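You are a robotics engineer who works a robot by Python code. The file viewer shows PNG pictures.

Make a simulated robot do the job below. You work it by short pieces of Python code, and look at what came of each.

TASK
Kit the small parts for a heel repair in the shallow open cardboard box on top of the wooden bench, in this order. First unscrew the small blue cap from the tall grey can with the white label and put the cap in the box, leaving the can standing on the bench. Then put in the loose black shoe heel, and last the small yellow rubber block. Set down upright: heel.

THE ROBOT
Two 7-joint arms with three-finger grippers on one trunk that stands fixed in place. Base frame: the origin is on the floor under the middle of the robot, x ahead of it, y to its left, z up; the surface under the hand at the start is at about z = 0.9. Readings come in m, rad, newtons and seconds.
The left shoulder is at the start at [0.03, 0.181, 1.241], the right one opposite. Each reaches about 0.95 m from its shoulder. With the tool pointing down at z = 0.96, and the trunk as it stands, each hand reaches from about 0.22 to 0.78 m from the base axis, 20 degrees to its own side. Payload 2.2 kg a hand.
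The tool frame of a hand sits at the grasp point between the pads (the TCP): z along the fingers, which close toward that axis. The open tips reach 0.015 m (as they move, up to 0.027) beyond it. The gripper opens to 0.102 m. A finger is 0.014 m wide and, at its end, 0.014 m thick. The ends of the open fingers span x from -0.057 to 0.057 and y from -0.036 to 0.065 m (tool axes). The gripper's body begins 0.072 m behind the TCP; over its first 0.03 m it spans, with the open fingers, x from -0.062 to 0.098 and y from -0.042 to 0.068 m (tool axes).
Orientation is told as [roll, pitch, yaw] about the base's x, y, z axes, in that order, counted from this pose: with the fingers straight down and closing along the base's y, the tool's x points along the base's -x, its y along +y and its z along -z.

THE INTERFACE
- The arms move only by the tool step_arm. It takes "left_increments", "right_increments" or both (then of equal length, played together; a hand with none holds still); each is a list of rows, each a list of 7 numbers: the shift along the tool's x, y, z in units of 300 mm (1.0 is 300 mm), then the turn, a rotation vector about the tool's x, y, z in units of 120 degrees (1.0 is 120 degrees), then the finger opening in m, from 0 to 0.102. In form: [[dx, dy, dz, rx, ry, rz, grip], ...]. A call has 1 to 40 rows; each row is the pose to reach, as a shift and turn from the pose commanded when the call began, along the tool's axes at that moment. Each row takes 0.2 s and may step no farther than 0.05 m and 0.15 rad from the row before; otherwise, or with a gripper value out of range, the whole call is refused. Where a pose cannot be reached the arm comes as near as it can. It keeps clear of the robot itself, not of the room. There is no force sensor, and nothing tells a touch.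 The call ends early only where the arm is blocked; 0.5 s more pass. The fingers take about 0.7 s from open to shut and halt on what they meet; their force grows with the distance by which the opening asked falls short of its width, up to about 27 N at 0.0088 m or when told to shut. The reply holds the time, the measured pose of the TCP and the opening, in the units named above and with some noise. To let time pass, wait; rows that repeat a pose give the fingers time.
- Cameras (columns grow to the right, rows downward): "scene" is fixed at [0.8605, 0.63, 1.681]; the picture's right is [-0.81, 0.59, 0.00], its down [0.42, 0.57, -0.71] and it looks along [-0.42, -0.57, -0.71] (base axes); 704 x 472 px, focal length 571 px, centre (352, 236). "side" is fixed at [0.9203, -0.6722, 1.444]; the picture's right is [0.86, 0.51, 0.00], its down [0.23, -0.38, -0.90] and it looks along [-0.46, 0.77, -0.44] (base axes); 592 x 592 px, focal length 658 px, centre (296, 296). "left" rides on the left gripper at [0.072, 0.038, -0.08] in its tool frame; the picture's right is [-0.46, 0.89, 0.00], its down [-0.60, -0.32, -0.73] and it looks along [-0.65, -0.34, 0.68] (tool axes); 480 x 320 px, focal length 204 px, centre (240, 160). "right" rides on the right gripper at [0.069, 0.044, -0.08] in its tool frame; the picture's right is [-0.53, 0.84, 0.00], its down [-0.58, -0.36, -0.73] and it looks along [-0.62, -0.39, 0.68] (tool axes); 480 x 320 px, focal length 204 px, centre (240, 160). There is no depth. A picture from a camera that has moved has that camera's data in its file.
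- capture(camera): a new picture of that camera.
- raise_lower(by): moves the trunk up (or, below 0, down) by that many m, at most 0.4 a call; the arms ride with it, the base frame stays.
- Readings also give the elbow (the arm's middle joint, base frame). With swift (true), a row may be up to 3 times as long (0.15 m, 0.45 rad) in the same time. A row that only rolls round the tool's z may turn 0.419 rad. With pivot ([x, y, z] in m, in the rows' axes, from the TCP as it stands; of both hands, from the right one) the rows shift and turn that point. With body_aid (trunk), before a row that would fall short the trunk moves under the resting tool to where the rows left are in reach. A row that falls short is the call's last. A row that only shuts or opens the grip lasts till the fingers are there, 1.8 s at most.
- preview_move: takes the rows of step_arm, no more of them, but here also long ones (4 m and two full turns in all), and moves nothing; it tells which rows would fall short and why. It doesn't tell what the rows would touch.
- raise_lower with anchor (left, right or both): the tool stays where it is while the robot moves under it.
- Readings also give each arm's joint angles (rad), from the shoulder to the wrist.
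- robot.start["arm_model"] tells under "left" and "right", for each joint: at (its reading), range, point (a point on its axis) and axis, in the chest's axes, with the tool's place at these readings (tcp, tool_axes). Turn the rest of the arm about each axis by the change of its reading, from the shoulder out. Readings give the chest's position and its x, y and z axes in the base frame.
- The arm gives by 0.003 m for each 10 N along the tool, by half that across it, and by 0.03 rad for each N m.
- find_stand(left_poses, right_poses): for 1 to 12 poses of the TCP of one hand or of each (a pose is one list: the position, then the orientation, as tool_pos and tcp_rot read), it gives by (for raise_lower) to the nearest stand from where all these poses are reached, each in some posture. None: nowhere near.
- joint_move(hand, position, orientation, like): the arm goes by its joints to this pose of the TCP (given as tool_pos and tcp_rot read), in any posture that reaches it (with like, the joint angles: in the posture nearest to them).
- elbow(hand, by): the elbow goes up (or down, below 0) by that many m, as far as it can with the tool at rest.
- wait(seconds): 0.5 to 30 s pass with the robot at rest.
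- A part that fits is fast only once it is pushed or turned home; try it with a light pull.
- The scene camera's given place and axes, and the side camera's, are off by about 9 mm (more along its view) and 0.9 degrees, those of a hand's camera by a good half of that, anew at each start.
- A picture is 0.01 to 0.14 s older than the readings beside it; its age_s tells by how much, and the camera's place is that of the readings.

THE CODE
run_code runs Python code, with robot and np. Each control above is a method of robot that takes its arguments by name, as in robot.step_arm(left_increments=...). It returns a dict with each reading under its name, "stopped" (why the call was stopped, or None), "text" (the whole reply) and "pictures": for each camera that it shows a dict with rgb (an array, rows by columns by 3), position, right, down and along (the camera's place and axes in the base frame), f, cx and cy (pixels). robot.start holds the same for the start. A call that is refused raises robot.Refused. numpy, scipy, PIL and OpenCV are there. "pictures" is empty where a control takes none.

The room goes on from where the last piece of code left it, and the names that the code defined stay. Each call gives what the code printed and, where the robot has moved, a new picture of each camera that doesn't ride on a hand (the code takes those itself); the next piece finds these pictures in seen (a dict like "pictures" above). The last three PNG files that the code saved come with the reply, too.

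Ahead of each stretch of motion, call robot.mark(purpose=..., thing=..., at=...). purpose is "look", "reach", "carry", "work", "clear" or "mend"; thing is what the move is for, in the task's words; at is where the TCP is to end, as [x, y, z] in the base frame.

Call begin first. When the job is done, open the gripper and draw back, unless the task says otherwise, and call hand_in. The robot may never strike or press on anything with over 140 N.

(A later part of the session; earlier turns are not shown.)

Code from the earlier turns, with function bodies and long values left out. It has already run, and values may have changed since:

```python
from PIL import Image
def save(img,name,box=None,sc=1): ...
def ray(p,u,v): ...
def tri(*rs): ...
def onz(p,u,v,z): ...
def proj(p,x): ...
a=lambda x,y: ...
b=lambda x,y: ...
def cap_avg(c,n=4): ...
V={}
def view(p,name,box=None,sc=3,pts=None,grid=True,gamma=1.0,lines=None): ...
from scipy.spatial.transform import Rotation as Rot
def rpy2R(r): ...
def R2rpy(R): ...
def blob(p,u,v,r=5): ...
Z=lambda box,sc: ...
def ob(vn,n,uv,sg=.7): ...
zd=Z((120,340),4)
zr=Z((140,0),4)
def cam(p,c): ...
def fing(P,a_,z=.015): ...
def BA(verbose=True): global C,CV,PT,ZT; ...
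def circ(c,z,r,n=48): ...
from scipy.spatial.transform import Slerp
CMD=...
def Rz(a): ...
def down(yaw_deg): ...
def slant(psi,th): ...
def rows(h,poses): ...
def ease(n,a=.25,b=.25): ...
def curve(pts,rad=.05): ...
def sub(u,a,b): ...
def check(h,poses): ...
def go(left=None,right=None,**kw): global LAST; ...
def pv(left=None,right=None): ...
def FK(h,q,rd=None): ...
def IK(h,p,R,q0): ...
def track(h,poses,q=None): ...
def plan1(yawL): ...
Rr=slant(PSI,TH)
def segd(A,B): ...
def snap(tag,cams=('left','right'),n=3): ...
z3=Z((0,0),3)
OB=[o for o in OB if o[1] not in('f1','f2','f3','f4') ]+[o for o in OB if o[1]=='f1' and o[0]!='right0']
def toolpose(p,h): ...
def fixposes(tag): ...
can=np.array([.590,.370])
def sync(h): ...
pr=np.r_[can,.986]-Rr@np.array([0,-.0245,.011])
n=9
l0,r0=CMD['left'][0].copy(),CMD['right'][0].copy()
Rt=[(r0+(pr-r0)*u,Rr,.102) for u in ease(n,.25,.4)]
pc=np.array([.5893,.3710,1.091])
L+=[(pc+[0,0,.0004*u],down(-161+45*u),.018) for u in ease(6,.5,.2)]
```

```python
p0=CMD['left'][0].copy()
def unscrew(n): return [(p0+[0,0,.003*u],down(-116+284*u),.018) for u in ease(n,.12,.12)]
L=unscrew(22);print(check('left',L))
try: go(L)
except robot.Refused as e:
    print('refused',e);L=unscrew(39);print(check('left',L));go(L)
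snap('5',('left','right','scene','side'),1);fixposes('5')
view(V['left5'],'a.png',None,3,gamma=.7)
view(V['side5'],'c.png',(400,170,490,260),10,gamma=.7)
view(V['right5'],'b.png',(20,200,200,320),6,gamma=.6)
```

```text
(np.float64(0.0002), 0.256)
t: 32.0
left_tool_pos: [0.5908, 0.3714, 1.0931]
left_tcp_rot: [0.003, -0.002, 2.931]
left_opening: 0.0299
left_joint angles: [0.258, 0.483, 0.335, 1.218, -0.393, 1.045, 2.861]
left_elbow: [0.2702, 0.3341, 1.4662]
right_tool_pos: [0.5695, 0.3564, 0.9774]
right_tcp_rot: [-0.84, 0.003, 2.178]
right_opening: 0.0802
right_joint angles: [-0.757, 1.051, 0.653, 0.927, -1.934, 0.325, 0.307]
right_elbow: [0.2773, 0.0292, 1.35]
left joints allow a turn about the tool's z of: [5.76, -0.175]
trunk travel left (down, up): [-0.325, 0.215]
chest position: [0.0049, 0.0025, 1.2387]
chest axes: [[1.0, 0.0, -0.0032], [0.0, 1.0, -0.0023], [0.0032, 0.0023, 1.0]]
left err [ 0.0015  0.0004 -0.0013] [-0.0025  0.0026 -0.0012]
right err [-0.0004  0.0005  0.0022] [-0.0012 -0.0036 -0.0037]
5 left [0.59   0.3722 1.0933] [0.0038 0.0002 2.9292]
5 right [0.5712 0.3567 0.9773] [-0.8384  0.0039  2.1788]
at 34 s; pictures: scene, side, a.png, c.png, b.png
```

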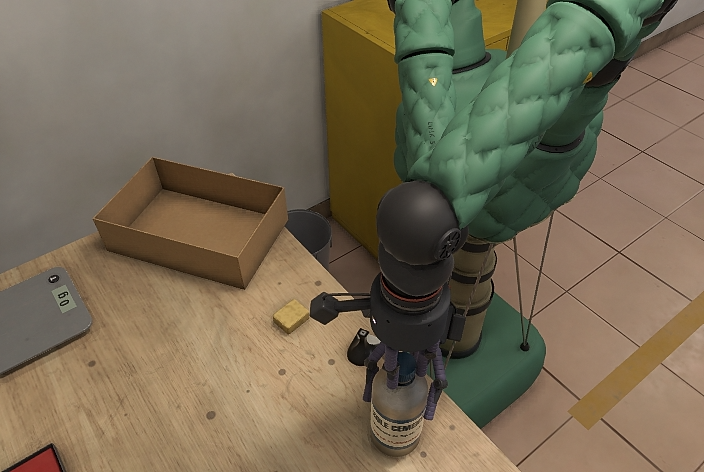

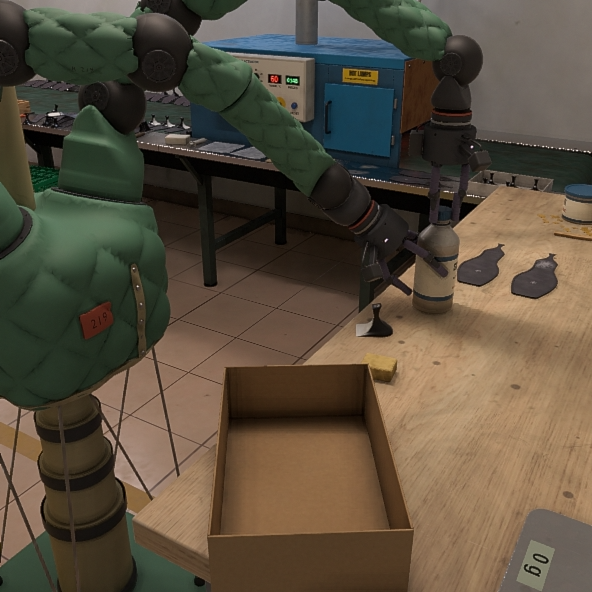

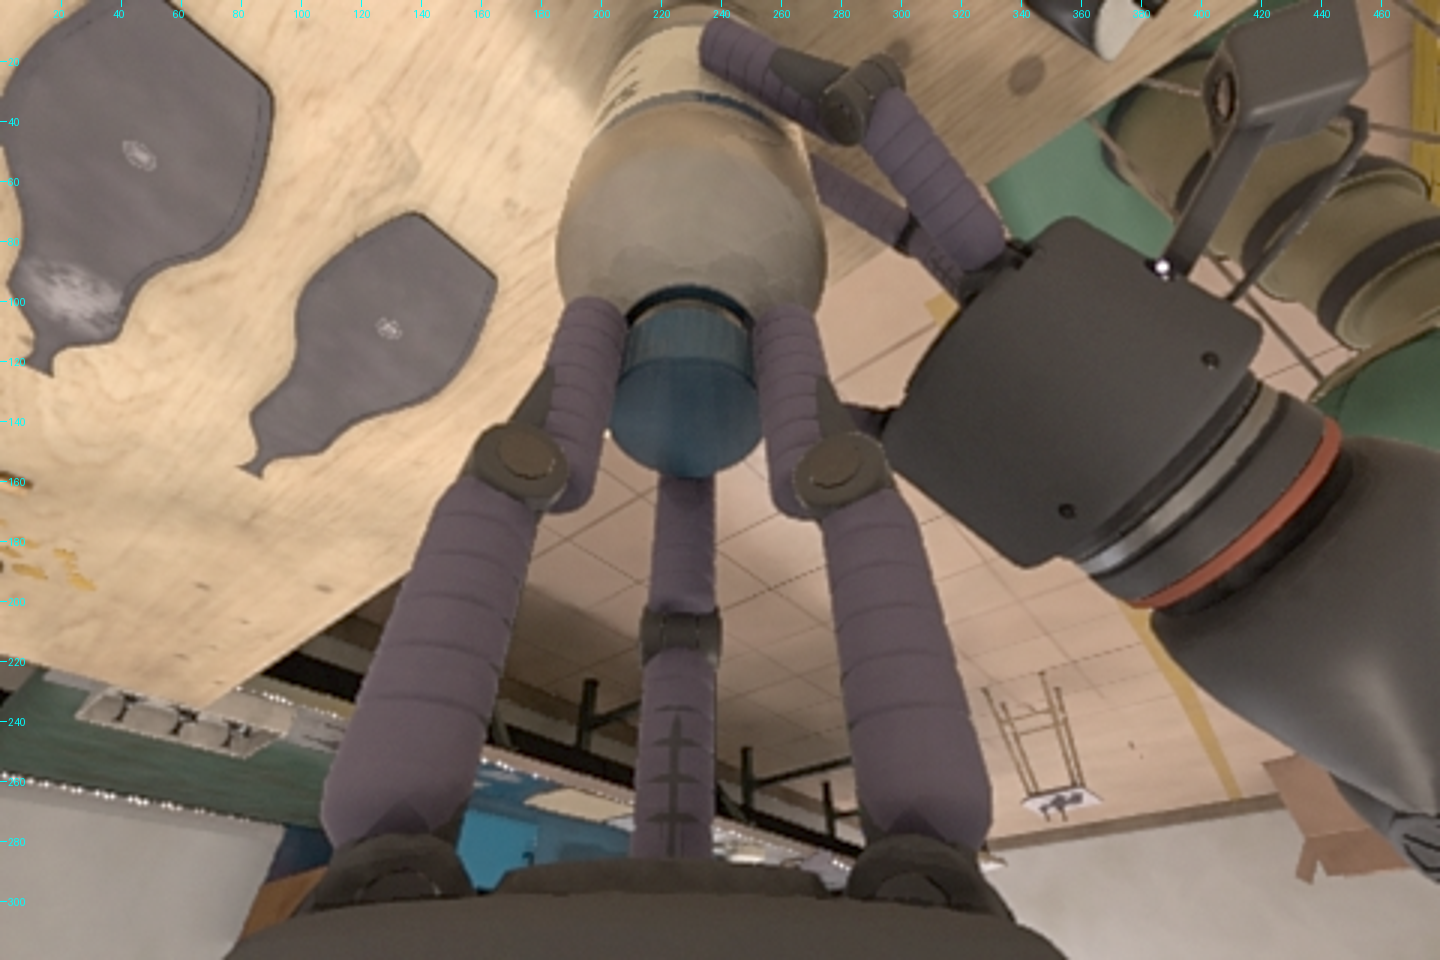

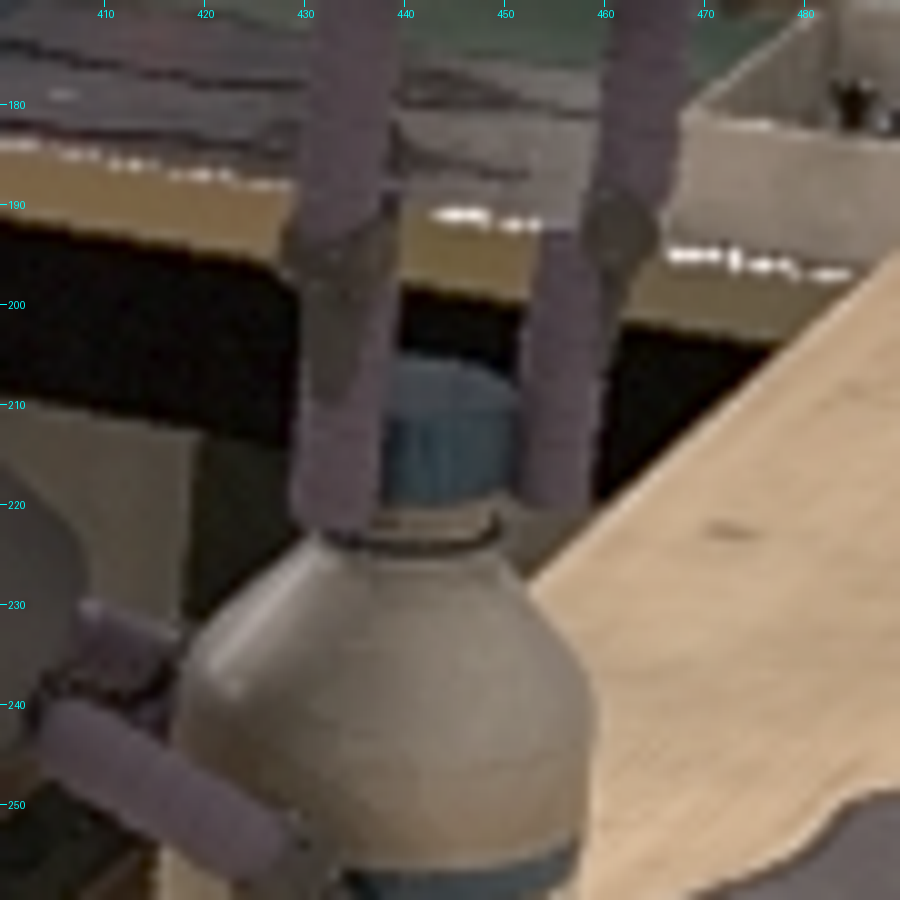

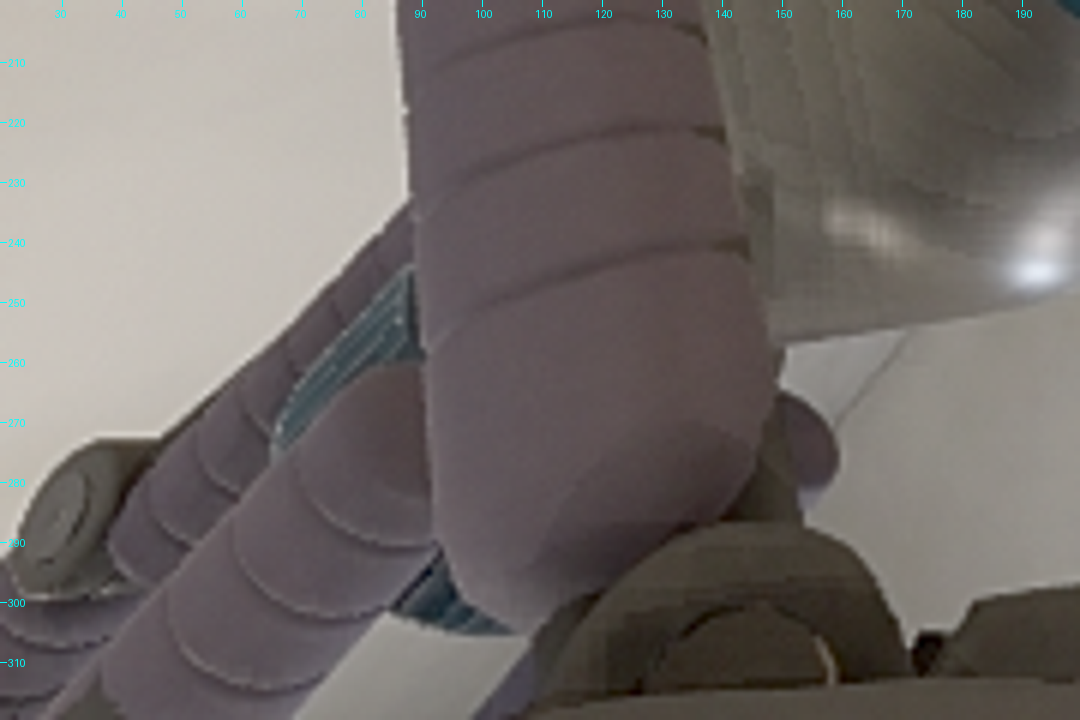

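```python
p0=CMD['left'][0].copy()
robot.mark(purpose='work',thing='light pull on the blue cap',at=[float(x) for x in p0+[0,0,.005]])
go([(p0+[0,0,.005*u],down(168),.018) for u in (.4,.8,1)])
snap('6',('left','right','side'),1);fixposes('6')
def pair(k1,k2,name,box,sc,gamma=.7):
    view(V[k1],'t1.jpg',box,sc,gamma=gamma);view(V[k2],'t2.jpg',box,sc,gamma=gamma)
    A,B=Image.open('t1.jpg'),Image.open('t2.jpg');im=Image.new('RGB',(A.width*2,A.height));im.paste(A,(0,0));im.paste(B,(A.width,0));im.save(name)
pair('side5','side6','a.png',(400,185,475,325),8)
pair('left5','left6','b.png',(180,70,280,170),7)
```

```text
t: 35.2
left_tool_pos: [0.5909, 0.3706, 1.0986]
left_tcp_rot: [0.003, -0.002, 2.931]
left_opening: 0.0299
left_joint angles: [0.253, 0.48, 0.332, 1.216, -0.391, 1.056, 2.859]
left_elbow: [0.2696, 0.3335, 1.4706]
right_tool_pos: [0.5695, 0.3564, 0.9774]
right_tcp_rot: [-0.84, 0.003, 2.178]
right_opening: 0.0802
right_joint angles: [-0.757, 1.051, 0.653, 0.925, -1.934, 0.325, 0.307]
right_elbow: [0.2773, 0.0292, 1.35]
left joints allow a turn about the tool's z of: [5.76, -0.175]
trunk travel left (down, up): [-0.325, 0.215]
chest position: [0.0049, 0.0025, 1.2387]
chest axes: [[1.0, 0.0, -0.0032], [0.0, 1.0, -0.0022], [0.0032, 0.0022, 1.0]]
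left err [ 0.0016 -0.0004 -0.0008] [-0.0025  0.0026 -0.0012]
right err [-0.0004  0.0005  0.0022] [-0.0012 -0.0036 -0.0037]
6 left [0.59   0.3707 1.099 ] [0.0021 0.0011 2.9282]
6 right [0.5712 0.3567 0.9773] [-0.8385  0.0041  2.1789]
at 37 s; pictures: scene, side, a.png, b.png
```

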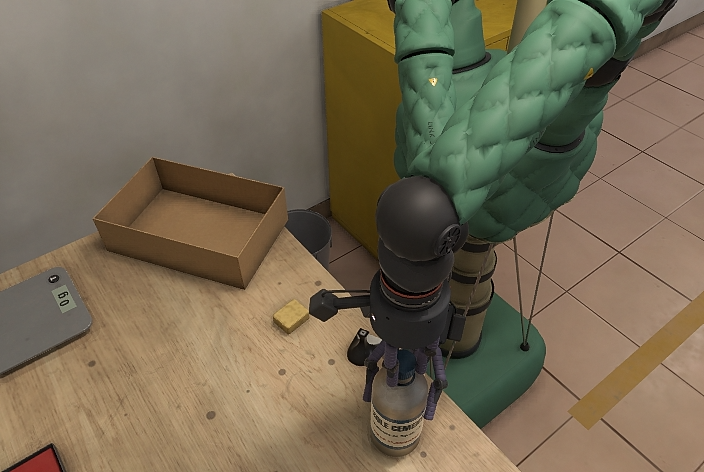

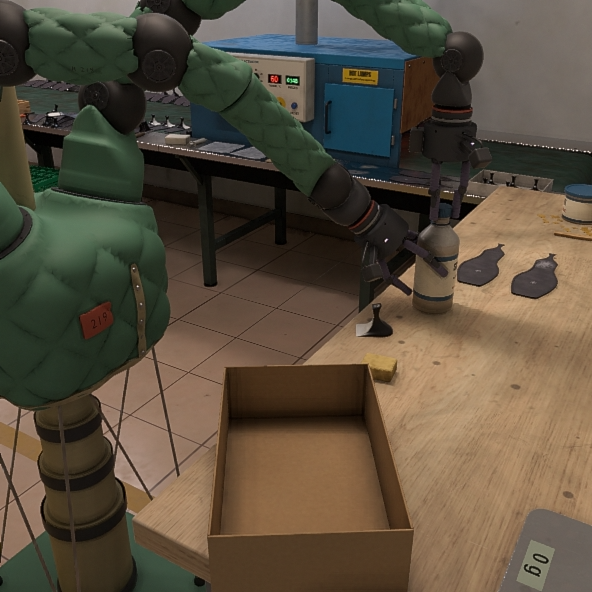

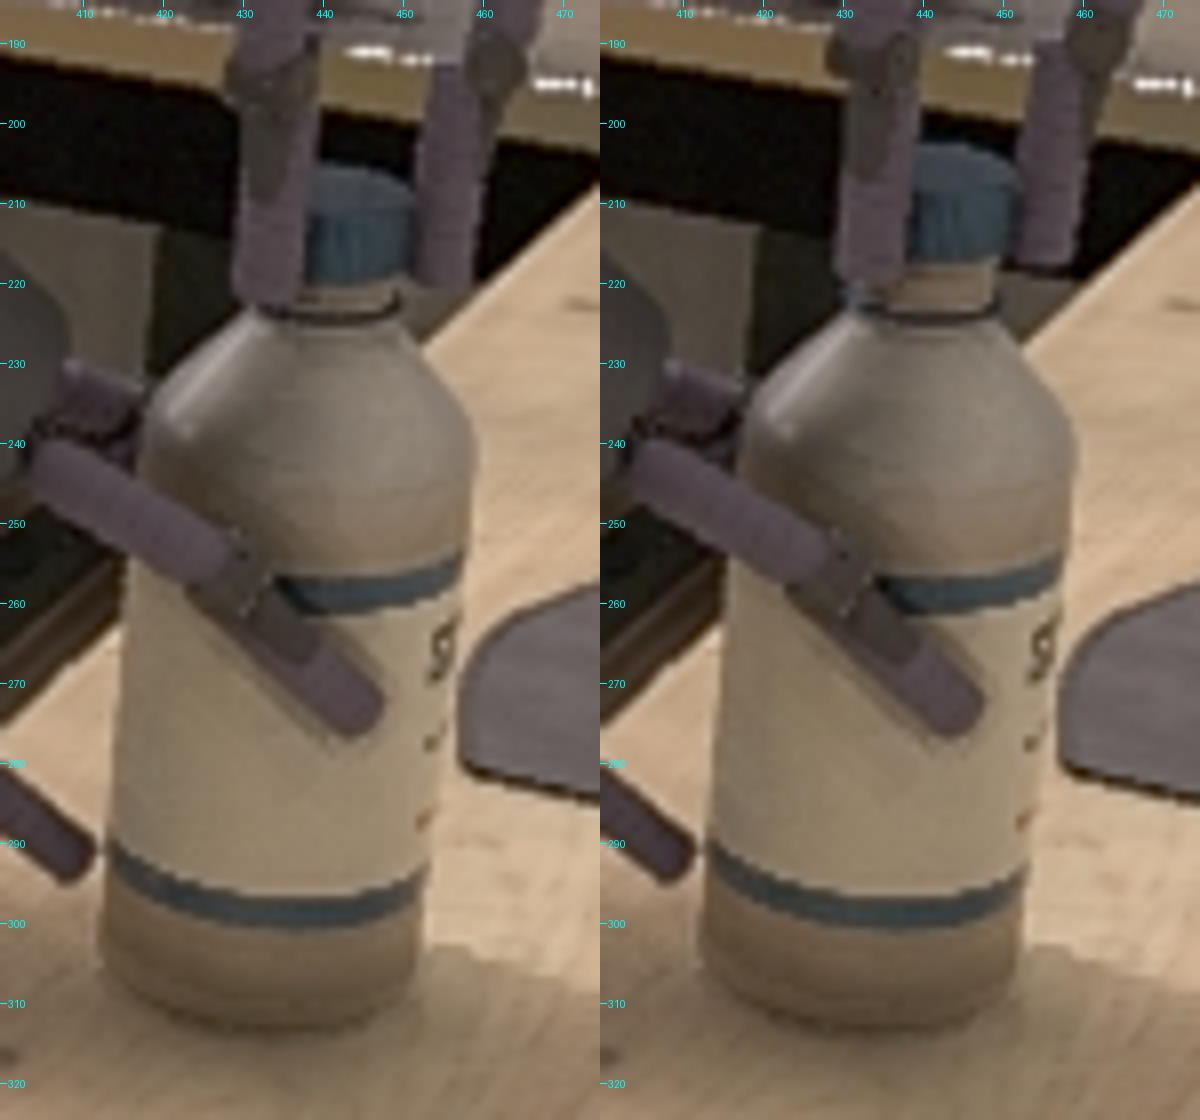

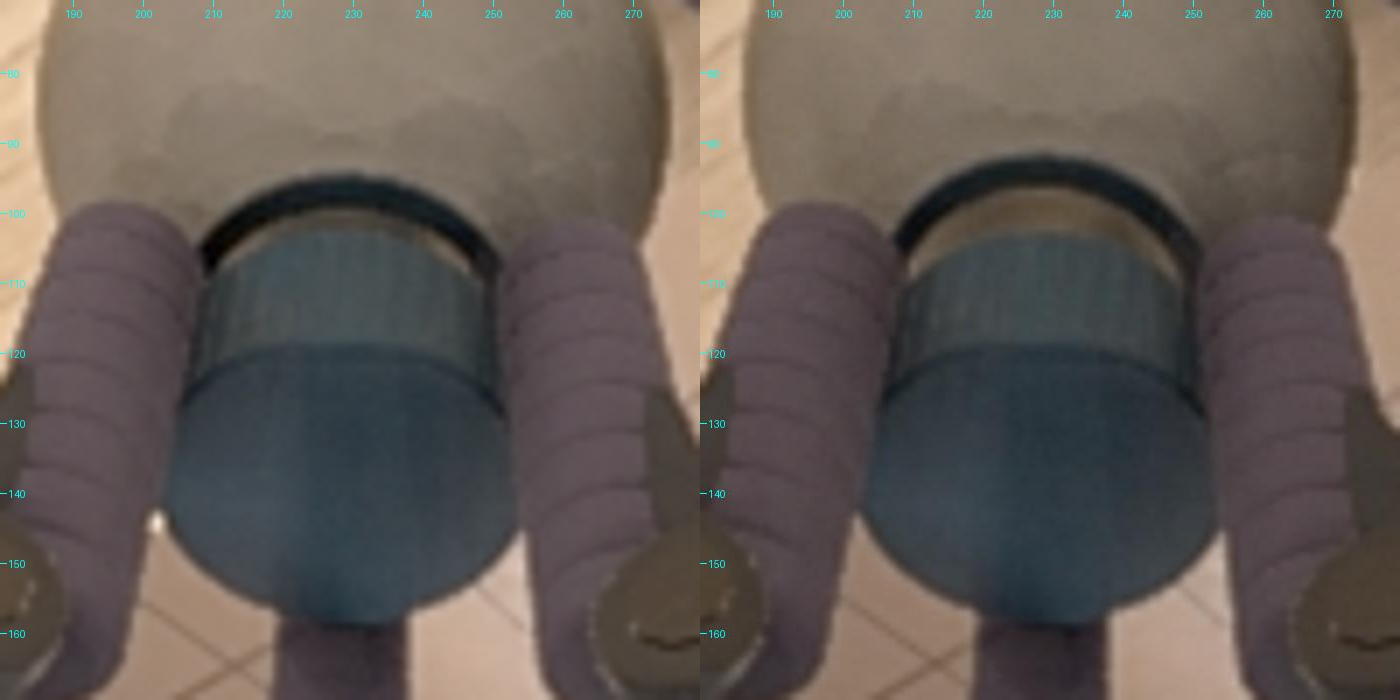

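```python
print('wall/floor',onz(CV['scene0'],325,204,0),onz(CV['scene0'],398,277,0),onz(CV['scene0'],330,215,0))
bc=np.mean([PT[k][:2] for k in('b1','b2','b3','b4')],0)
bu=PT['b1'][:2]+PT['b4'][:2]-PT['b2'][:2]-PT['b3'][:2];print('len',np.linalg.norm(bu)/2);bu/=np.linalg.norm(bu);bv=np.array([-bu[1],bu[0]]);print(bc,bu,bv)
boxp=lambda u,v,z:np.r_[bc+u*bu+v*bv,z]
capT=boxp(-.082,-.04,.933);print(capT)
l0=CMD['left'][0].copy();r0=CMD['right'][0].copy()
park=np.array([.34,-.33,1.20]);Rp=down(60)
# stretch 1: cap up, right lets go, draws back
n1=12
LA=[(l0+[0,0,.05*u],down(168),.018) for u in ease(6,.3,.4)];LA+=[LA[-1]]*(n1-6)
RA=[(r0,Rr,g) for g in(.069,.069,.09,.102,.102,.102)]+[(r0-Rr[:,2]*.085*u,Rr,.102) for u in ease(6,.4,.2)]
def plan2(l1,r1,n=30):
    cr=curve([r1,r1-Rr[:,2]*.09,[.40,-.05,1.18],park],.12);sl=Slerp([0,1],Rot.from_matrix([Rr,Rp]))
    ur=np.r_[ease(n-6,.12,.25),np.ones(6)]
    RB=[(cr(u),sl(sub(u,.08,1)).as_matrix(),.102) for u in ur]
    cl=curve([l1,[.585,.1,1.16],capT+[0,0,.19],capT+[0,0,.11]],.12)
    ul=ease(n,.45,.25)
    LB=[(cl(u),down(168-103*sub(u,0,.9)),.018) for u in ul]
    return LB,RB
LB,RB=plan2(LA[-1][0],RA[-1][0])
qL=track('left',LA+LB);qR=track('right',RA+RB)
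def skel(h,q):
    t,R,P=FK(h,q);P=[P[1],P[2],P[3],P[5],t]
    return np.concatenate([np.linspace(P[i],P[i+1],10) for i in range(4)])
print([round(float(np.linalg.norm(skel('left',a_)[:,None]-skel('right',b_)[None],axis=2).min()),3) for a_,b_ in zip(qL,qR)])
print(qL[11::6]);print(qR[11::6]);print(check('left',LA+LB),check('right',RA+RB))
r=pv((LA+LB)[3:]+[(capT,down(65),.018)],(RA+RB)[3:]+[RB[-1]])
```

```text
wall/floor [-0.1547 -0.9202  0.    ] [-0.1391 -0.4074  0.    ] [-0.1316 -0.8498 -0.    ]
len 0.2851424707507515
[ 0.6311 -0.1632] [ 0.5573 -0.8303] [0.8303 0.5573]
[ 0.5522 -0.1174  0.933 ]
[0.112, 0.119, 0.129, 0.138, 0.144, 0.146, 0.146, 0.146, 0.146, 0.146, 0.146, 0.146, 0.146, 0.145, 0.151, 0.164, 0.181, 0.199, 0.217, 0.235, 0.251, 0.267, 0.281, 0.294, 0.306, 0.315, 0.325, 0.335, 0.344, 0.353, 0.36, 0.36, 0.356, 0.346, 0.333, 0.319, 0.309, 0.303, 0.301, 0.3, 0.3, 0.3]
[[ 0.2272  0.4489  0.2887  1.1949 -0.3757  1.1533  2.849 ]
 [ 0.1663  0.4282  0.3074  1.2369 -0.3835  1.137   2.7864]
 [-0.023   0.4201  0.3418  1.3049 -0.3936  1.1147  2.591 ]
 [-0.295   0.5266  0.3568  1.2858 -0.3774  1.1077  2.2679]
 [-0.5087  0.7503  0.3555  1.1702 -0.3507  1.0687  1.8907]
 [-0.5129  0.849   0.3886  1.1361 -0.3706  0.9782  1.8884]]
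[[-0.8017  0.7266  0.833   1.1224 -2.005   0.3579  0.4239]
 [-0.8125  0.3059  0.7463  1.6597 -1.6752  0.3998  0.3138]
 [-0.5567  0.0521  0.3211  2.1902 -0.9134  0.4878 -0.3035]
 [-0.0521 -0.1372  0.1073  2.2869 -0.4703  0.8051 -0.883 ]
 [ 0.2457 -0.1163  0.0431  2.1896 -0.4107  0.977  -1.0692]
 [ 0.2457 -0.1163  0.0431  2.1896 -0.4107  0.977  -1.0692]]
(np.float64(0.0279), 0.1024) (np.float64(0.0365), 0.0768)
every row is in reach
at 39 s; pictures: scene, side
```

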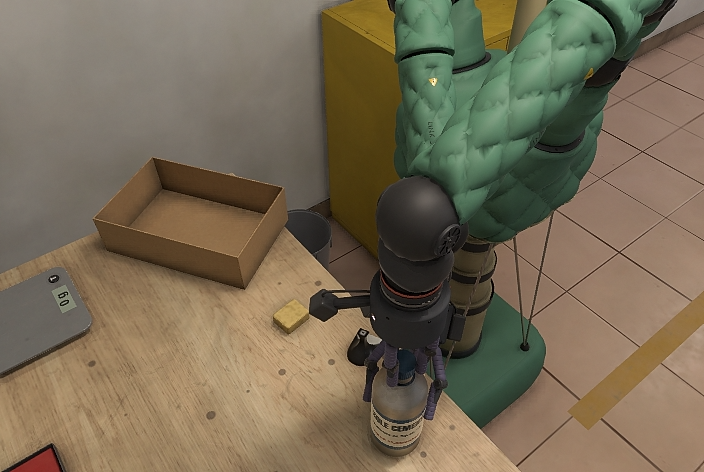

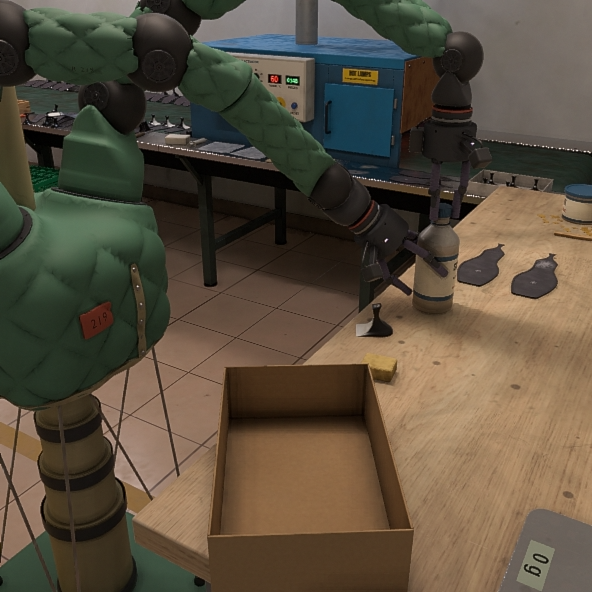

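```python
RA=[(r0,Rr,g) for g in(.069,.069,.069,.102,.102,.102,.102)]+[(r0-Rr[:,2]*.085*u,Rr,.102) for u in ease(6,.5,.2)]
LA=LA+[LA[-1]]
robot.mark(purpose='clear',thing='grey can: lift the blue cap off and let go of the can',at=[float(x) for x in RA[-1][0]])
go(LA,RA)
snap('7',('right','left'),1);fixposes('7')
view(V['right7'],'a.png',None,3,gamma=.7,lines=[[proj(CV['right7'],x) for x in circ(can,z,r)] for z,r in [(.903,.0355),(1.03,.0355)]])
```

```text
t: 42.3
left_tool_pos: [0.592, 0.3718, 1.15]
left_tcp_rot: [0.003, -0.002, 2.931]
left_opening: 0.0299
left_joint angles: [0.223, 0.447, 0.286, 1.19, -0.372, 1.162, 2.845]
left_elbow: [0.2564, 0.3263, 1.4881]
right_tool_pos: [0.5177, 0.3204, 1.0335]
right_tcp_rot: [-0.839, 0.003, 2.179]
right_opening: 0.1003
right_joint angles: [-0.808, 0.742, 0.773, 1.18, -2.025, 0.372, 0.45]
right_elbow: [0.2467, -0.0026, 1.4209]
left joints allow a turn about the tool's z of: [5.76, -0.175]
right joints allow a turn about the tool's z of: [3.491, -3.665]
trunk travel left (down, up): [-0.325, 0.215]
chest position: [0.0039, 0.0033, 1.2364]
chest axes: [[1.0, 0.0, -0.0032], [0.0, 1.0, -0.002], [0.0032, 0.002, 1.0]]
left err [0.0027 0.0008 0.0006] [-0.0025  0.0026 -0.0012]
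right err [-0.0004  0.0007  0.0015] [-0.0017 -0.0027 -0.0027]
7 left [0.592  0.3695 1.1497] [ 0.0027 -0.0008  2.9272]
7 right [0.5197 0.3197 1.0321] [-0.8366  0.0034  2.1781]
at 42 s; pictures: scene, side, a.png
```

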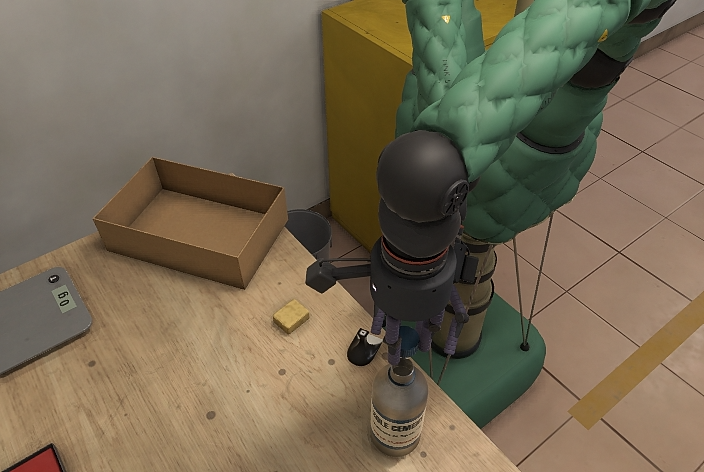

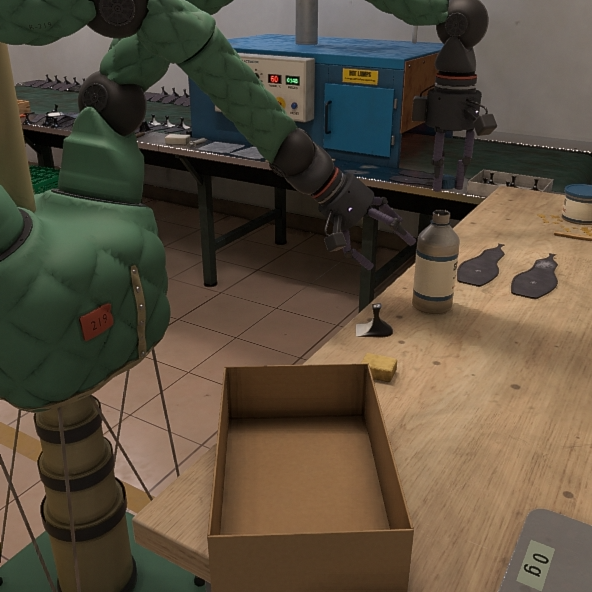

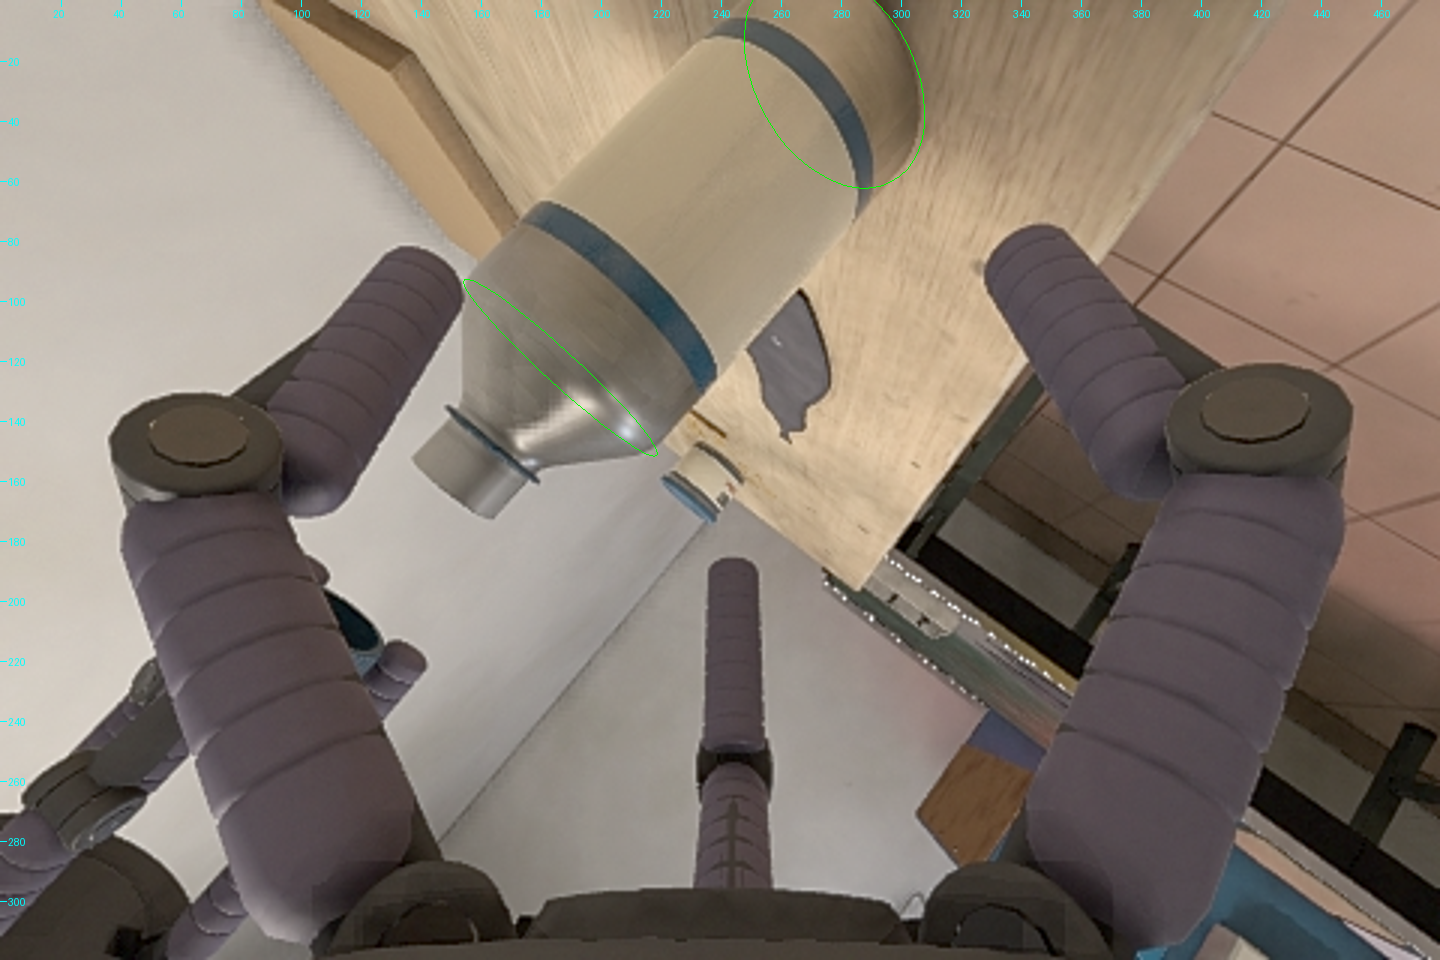

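```python
CMD['left'][0]=V['left7']['L'][0].copy()
LB,RB=plan2(CMD['left'][0],CMD['right'][0])
print(check('left',LB),check('right',RB))
robot.mark(purpose='carry',thing='blue cap into the cardboard box',at=[float(x) for x in capT])
go(LB,RB)
snap('8',('left','right'),1);fixposes('8')
def boxlines(p,zf=.904):
    o=[]
    for z,i in((.9825,0),(zf,.003)):
        o.append([proj(p,boxp(a_*(.1426-i),b_*(.0935-i),z)) for a_,b_ in((1,1),(1,-1),(-1,-1),(-1,1),(1,1))])
    return o
view(V['left8'],'a.png',None,3,gamma=.7,pts=[proj(CV['left8'],x) for x in PT.values()]+[proj(CV['left8'],np.r_[capT[:2],.904])])
```

```text
(np.float64(0.0278), 0.1024) (np.float64(0.0365), 0.0768)
t: 49.5
left_tool_pos: [0.5511, -0.1151, 1.0419]
left_tcp_rot: [-0.001, 0.0, 1.133]
left_opening: 0.0299
left_joint angles: [-0.51, 0.815, 0.419, 1.141, -0.372, 0.972, 1.885]
left_elbow: [0.313, 0.0847, 1.4389]
right_tool_pos: [0.3386, -0.3289, 1.1995]
right_tcp_rot: [-0.003, -0.001, 1.047]
right_opening: 0.1003
right_joint angles: [0.23, -0.103, -0.007, 2.224, -0.414, 0.983, -1.052]
right_elbow: [0.0272, -0.3114, 1.5904]
left joints allow a turn about the tool's z of: [4.887, -1.047]
right joints allow a turn about the tool's z of: [4.014, -1.92]
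trunk travel left (down, up): [-0.325, 0.215]
chest position: [0.0039, -0.0014, 1.2375]
chest axes: [[1.0, 0.0, -0.0026], [0.0, 1.0, 0.0014], [0.0026, -0.0014, 1.0]]
left err [-0.0011  0.0023 -0.0011] [-0.0004 -0.0009 -0.0015]
right err [-0.0014  0.0011 -0.0005] [-0.0006 -0.0031 -0.0002]
8 left [ 0.5517 -0.1152  1.0425] [-0.003  -0.0016  1.1314]
8 right [ 0.3399 -0.3294  1.1992] [-0.0031 -0.      1.046 ]
at 50 s; pictures: scene, side, a.png
```

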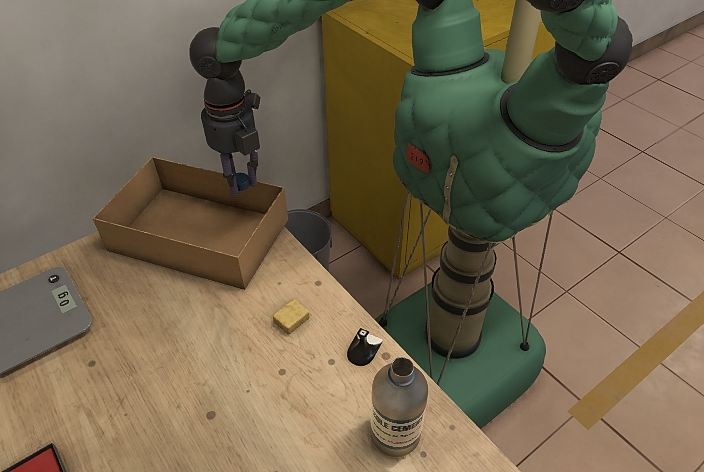

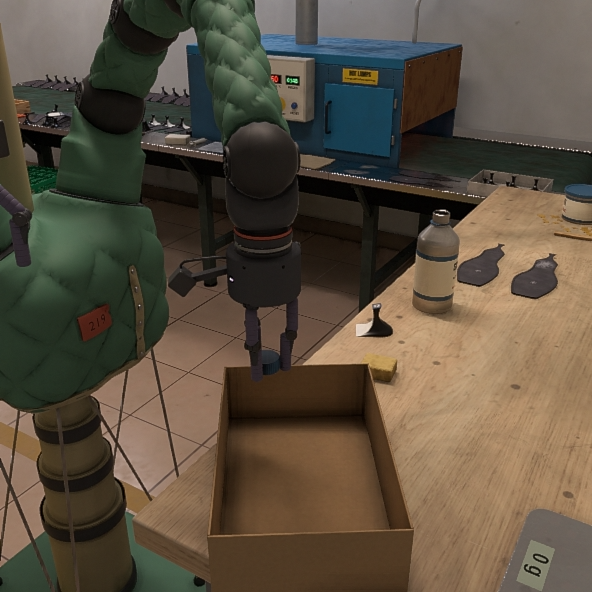

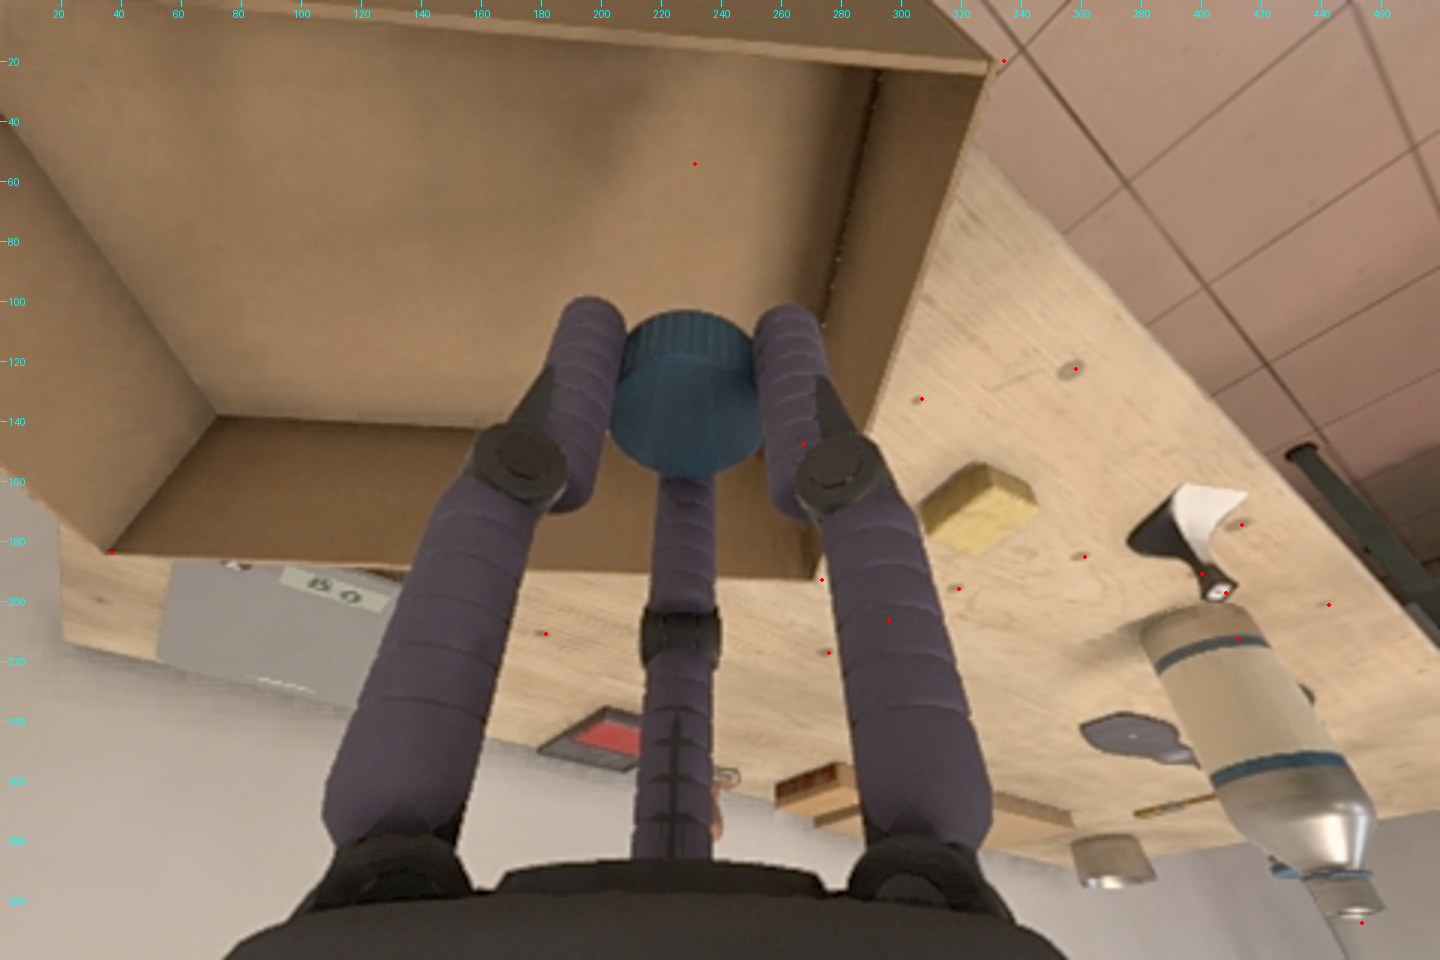

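```python
for k,v in {'k5':(356.5,123),'k6':(305.5,133.3),'k1':(360,185.5),'k2':(318,196),'k4':(180.5,210.7),'k3':(275,217)}.items(): ob('left8',k,blob(V['left8'],*v,5 if k=='k5' else 4),.4)
ob('left8','heel',z3(1218,591),.7);ob('left8','b2',z3(994,61),.8);ob('left8','b4',z3(104,554),.8);ob('left8','b3',z3(815,580),.8)
ob('left8','f4',z3(217,415),.7);ob('right0','f4',zr(432,586),.7)
ob('side0','f3',zd(974,299));ob('side0','f2',zd(438,315))
for k,v in {'k1':z3(948,306),'k2':z3(1119,234),'k9':z3(582,58),'k10':z3(1268,127),'k5':z3(992,495)}.items():
    print(k,v,proj(CV['left4'],PT[k]))
    if np.linalg.norm(np.array(v)-proj(CV['left4'],PT[k]))<4: ob('left4',k,blob(V['left4'],*v,6 if k in('k1','k2','k9') else 4),.4)
for k,v in {'k1':z3(1097,41),'k5':z3(1392,191)}.items(): ob('left3',k,blob(V['left3'],*v,7),.4)
ob('left3','heel',z3(1072,243),.6)
BA()
print(PT['f4'][2]-ZT,[(k,(PT[k][:2]-bc)@bu,(PT[k][:2]-bc)@bv) for k in('f1','f2','f3','f4','b1','b2','b3','b4')])
view(V['left8'],'a.png',(295,145,425,210),10,gamma=.7)
view(V['scene0'],'b.png',(265,290,395,372),10,gamma=.7)
view(V['side0'],'c.png',(345,295,410,390),11,gamma=.7)
```

```text
k1 (315.6666666666667, 101.66666666666667) [315.7082 103.6577]
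k2 (372.6666666666667, 77.66666666666667) [372.6581  79.5208]
k9 (193.66666666666666, 19.0) [193.8725  21.2058]
k10 (422.3333333333333, 42.0) [421.187   44.5437]
k5 (330.3333333333333, 164.66666666666666) [330.567  166.1691]
rms 1.4133804873320004 big [('left0', 'cap', array([-0.6,  3. ])), ('left8', 'k3', array([-17.2,   1.3]))]
ft [ 1.  -0.3 -0.9 -0.9 -0.1  0.2  0.4 -0.6 -0.7 -0.1 -0.1  0.7  1.  -0.7
  0.1 -0.4]
sil [-1.2 -1.6 -2.  -0.4 -0.5 -1.3 -0.4 -1.  -0.6 -0.2 -0.2 -1.7 -3.  -1.1
 -1.4  0.2 -0.5 -1.  -0.1  0.2 -0.8 -0.2 -0.1 -0.5 -0.7 -0.8 -1.9 -1.
 -0.8 -0.9 -0.9 -0.7 -1. ]
{'scene': array([ 0.0039,  0.001 , -0.0039, -0.0071,  0.0043,  0.0103]), 'side': array([ 0.0095,  0.0027, -0.0037,  0.0001, -0.0033, -0.003 ]), 'left': array([ 0.0049,  0.0007, -0.0032, -0.0136,  0.0145, -0.0062]), 'right': array([-0.0009,  0.0002,  0.0035, -0.0039, -0.0013, -0.0089])}
ZT 0.8984712895374375
b1 [ 0.6338 -0.3353  0.982 ]
b2 [ 0.4751 -0.0979  0.9831]
b2l [ 0.4755 -0.0978  0.8985]
b3 [0.6304 0.0071 0.9819]
b3l [0.6309 0.0084 0.8985]
b4 [ 0.7912 -0.2305  0.9819]
cap [0.5909 0.3703 1.0796]
f1 [ 0.6367 -0.33    0.9028]
f2 [ 0.4791 -0.0986  0.9028]
f3 [0.6298 0.0036 0.9028]
f4 [ 0.7868 -0.2295  0.9028]
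heel [0.5406 0.2319 0.9463]
0.004293511403213324 [('f1', np.float64(0.14161600056609971), np.float64(-0.08827139473936445)), ('f2', np.float64(-0.13839229967003036), np.float64(-0.09013289459095666)), ('f3', np.float64(-0.13920109378446108), np.float64(0.09189553192668544)), ('f4', np.float64(0.14183327292026582), np.float64(0.09238832224096423)), ('b1', np.float64(0.14441891570337617), np.float64(-0.09361404165475426)), ('b2', np.float64(-0.14111467018954987), np.float64(-0.09309419891735318)), ('b3', np.float64(-0.14183001825673855), np.float64(0.0944132853031493)), ('b4', np.float64(0.14511689366026206), np.float64(0.09544093907618044))]
at 50 s; pictures: a.png, b.png, c.png
```

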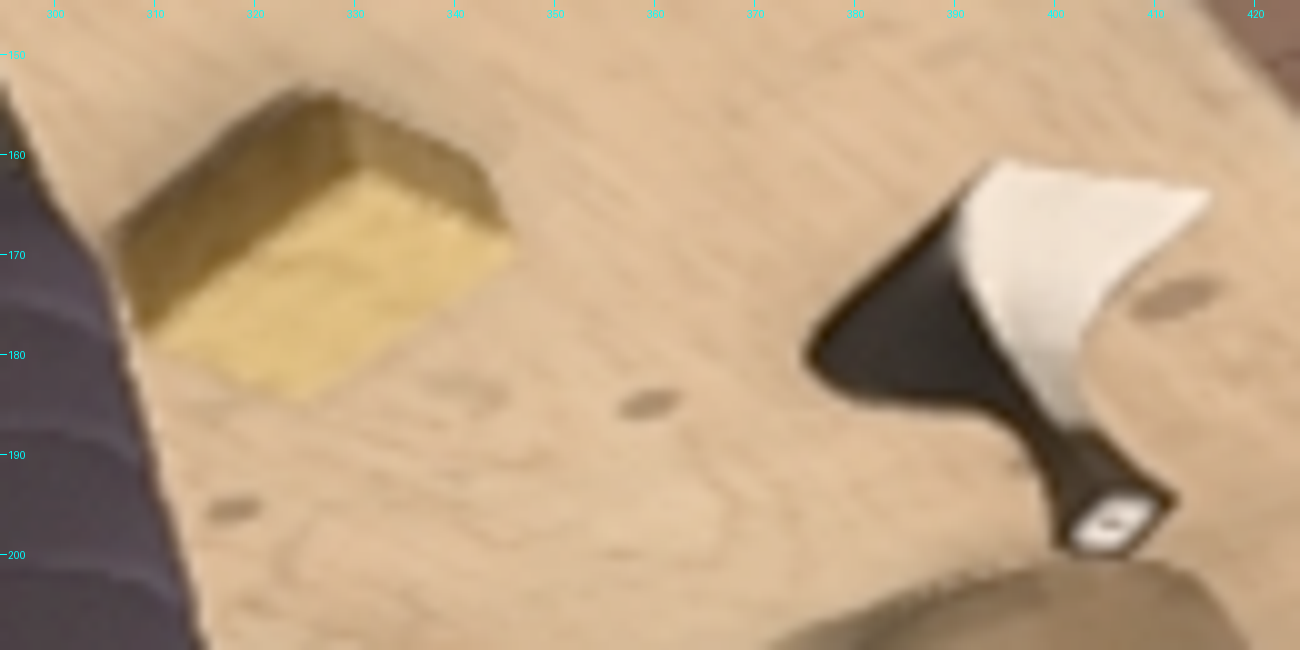

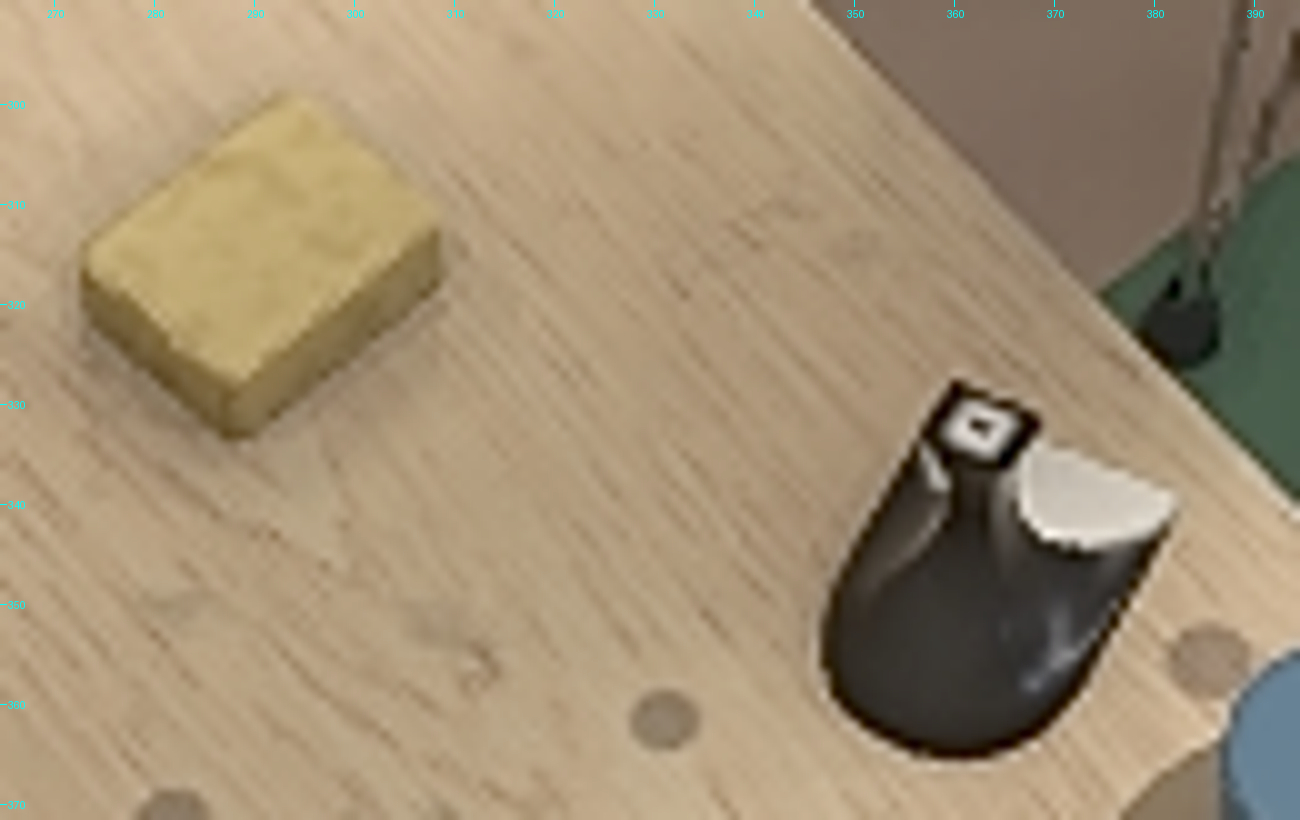

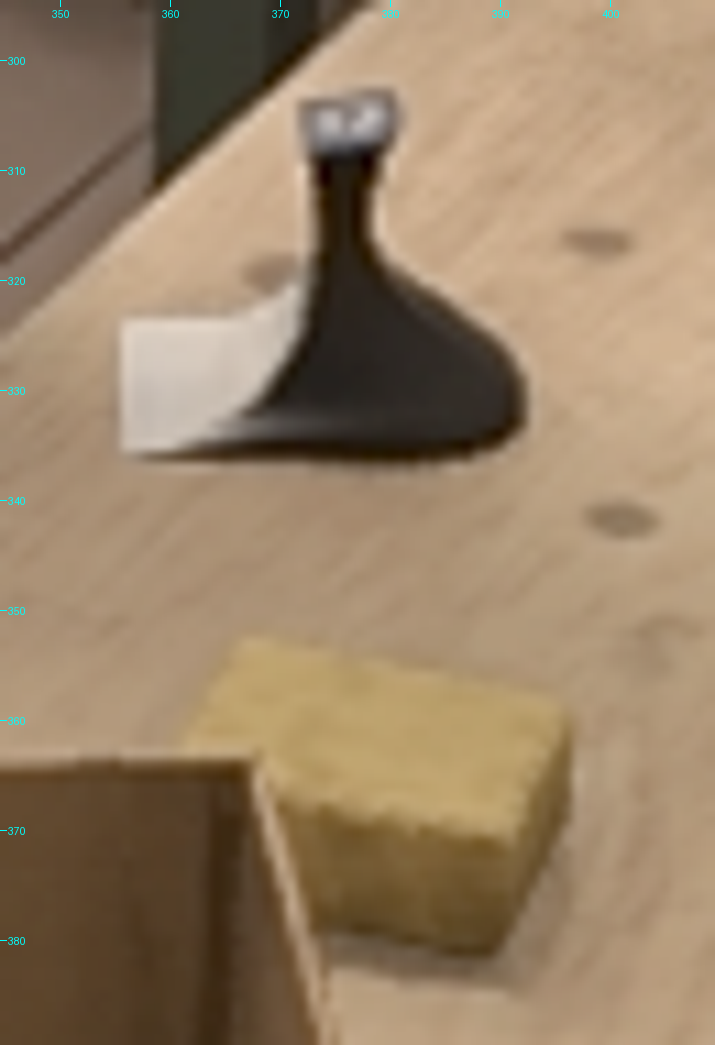

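```python
OB=[o for o in OB if not(o[0]=='left8' and o[1]=='k3')]
BA(False);print(ZT,PT['f4'],PT['heel'])
A8=Z((295,145),10);AS=Z((265,290),10);AD=Z((345,295),11)
def T(**k): return tri(*[ray(CV[v],*uv) for v,uv in k.items()])
h1=T(left8=A8(1000,157),side0=AD(122,455));h2=T(left8=A8(1218,190),side0=AD(122,320),scene0=AS(1180,497));print('lip',h1,h2)
d=h2[0]-h1[0];print('heel axis',np.degrees(np.arctan2(d[1],d[0]))-90,np.linalg.norm(d))
for q in[(955,379),(1043,420),(1000,472),(920,435)]: print('top',onz(CV['scene0'],*AS(*q),PT['heel'][2])-PT['heel'])
print('back',onz(CV['scene0'],*AS(900,750),.902)-PT['heel'])
B=[T(left8=A8(365,165),scene0=AS(292,86)),T(left8=A8(518,238),scene0=AS(446,222),side0=AD(240,635)),T(left8=A8(300,405),scene0=AS(232,385),side0=AD(578,703)),T(left8=A8(140,338),scene0=AS(75,255),side0=AD(515,840))]
for x in B:print(x)
B=np.array([x[0] for x in B]);blk=B.mean(0);d=(B[2]+B[3]-B[0]-B[1])/2;e=(B[1]+B[2]-B[0]-B[3])/2;print(blk,np.linalg.norm(d),np.linalg.norm(e),np.degrees(np.arctan2(d[1],d[0])),np.degrees(np.arctan2(e[1],e[0])))
```

```text
0.8982888006825596 [ 0.7866 -0.2294  0.9027] [0.5405 0.2319 0.9461]
lip (array([0.5209, 0.199 , 0.8978]), [0.0003, 0.0003]) (array([0.502 , 0.2364, 0.8983]), [0.0005, 0.0004, 0.0003])
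heel axis 26.789812978112508 0.041903450398393625
top [-0.0022 -0.0095  0.    ]
top [-0.0084  0.0048  0.    ]
top [0.0028 0.0084 0.    ]
top [ 0.0085 -0.0044  0.    ]
back [ 0.0283  0.0166 -0.0441]
(array([0.5786, 0.0913, 0.918 ]), [0.0007, 0.0007])
(array([0.5736, 0.1295, 0.917 ]), [0.0012, 0.0005, 0.0014])
(array([0.6209, 0.1372, 0.9186]), [0.0004, 0.0004, 0.0001])
(array([0.6273, 0.1   , 0.9185]), [0.0007, 0.0004, 0.0006])
[0.6001 0.1145 0.918 ] 0.04869498859053261 0.03811361090343986 9.732318813996383 98.56122941996573
at 50 s; pictures: none, as the robot has not moved
```

```python
bc=np.mean([PT[k][:2] for k in('b1','b2','b3','b4')],0)
CMD['left'][0]=V['left8']['L'][0].copy()
capT=boxp(-.082,-.04,.9325);l0=CMD['left'][0].copy()
robot.mark(purpose='carry',thing='blue cap into the cardboard box',at=[float(x) for x in capT])
L=[(l0+(capT-l0)*u,down(65),.018) for u in ease(9,.2,.6)]
go(L+[(capT,down(65),.046)])
snap('9',('left',),1)
print(toolpose(V['left9'],'left')[0])
view(V['left9'],'a.png',None,3,gamma=.7)
```

```text
t: 52.0
left_tool_pos: [0.5529, -0.1193, 0.9341]
left_tcp_rot: [0.002, -0.001, 1.133]
left_opening: 0.0438
left_joint angles: [-0.456, 0.99, 0.468, 1.058, -0.433, 0.833, 1.915]
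left_elbow: [0.3399, 0.0684, 1.369]
right_tool_pos: [0.3387, -0.3289, 1.1995]
right_tcp_rot: [-0.003, -0.003, 1.047]
right_opening: 0.1003
right_joint angles: [0.229, -0.103, -0.007, 2.224, -0.414, 0.983, -1.052]
right_elbow: [0.0272, -0.3114, 1.5904]
left joints allow a turn about the tool's z of: [4.887, -1.047]
trunk travel left (down, up): [-0.325, 0.215]
chest position: [0.0041, -0.0016, 1.2375]
chest axes: [[1.0, 0.0, -0.0027], [0.0, 1.0, 0.0015], [0.0027, -0.0015, 1.0]]
left err [-0.0007 -0.0009  0.0016] [ 0.0018  0.0014 -0.0015]
right err [-0.0013  0.0011 -0.0005] [ 0.0011 -0.0041 -0.0002]
[ 0.5544 -0.1185  0.9337]
at 52 s; pictures: scene, side, a.png
```

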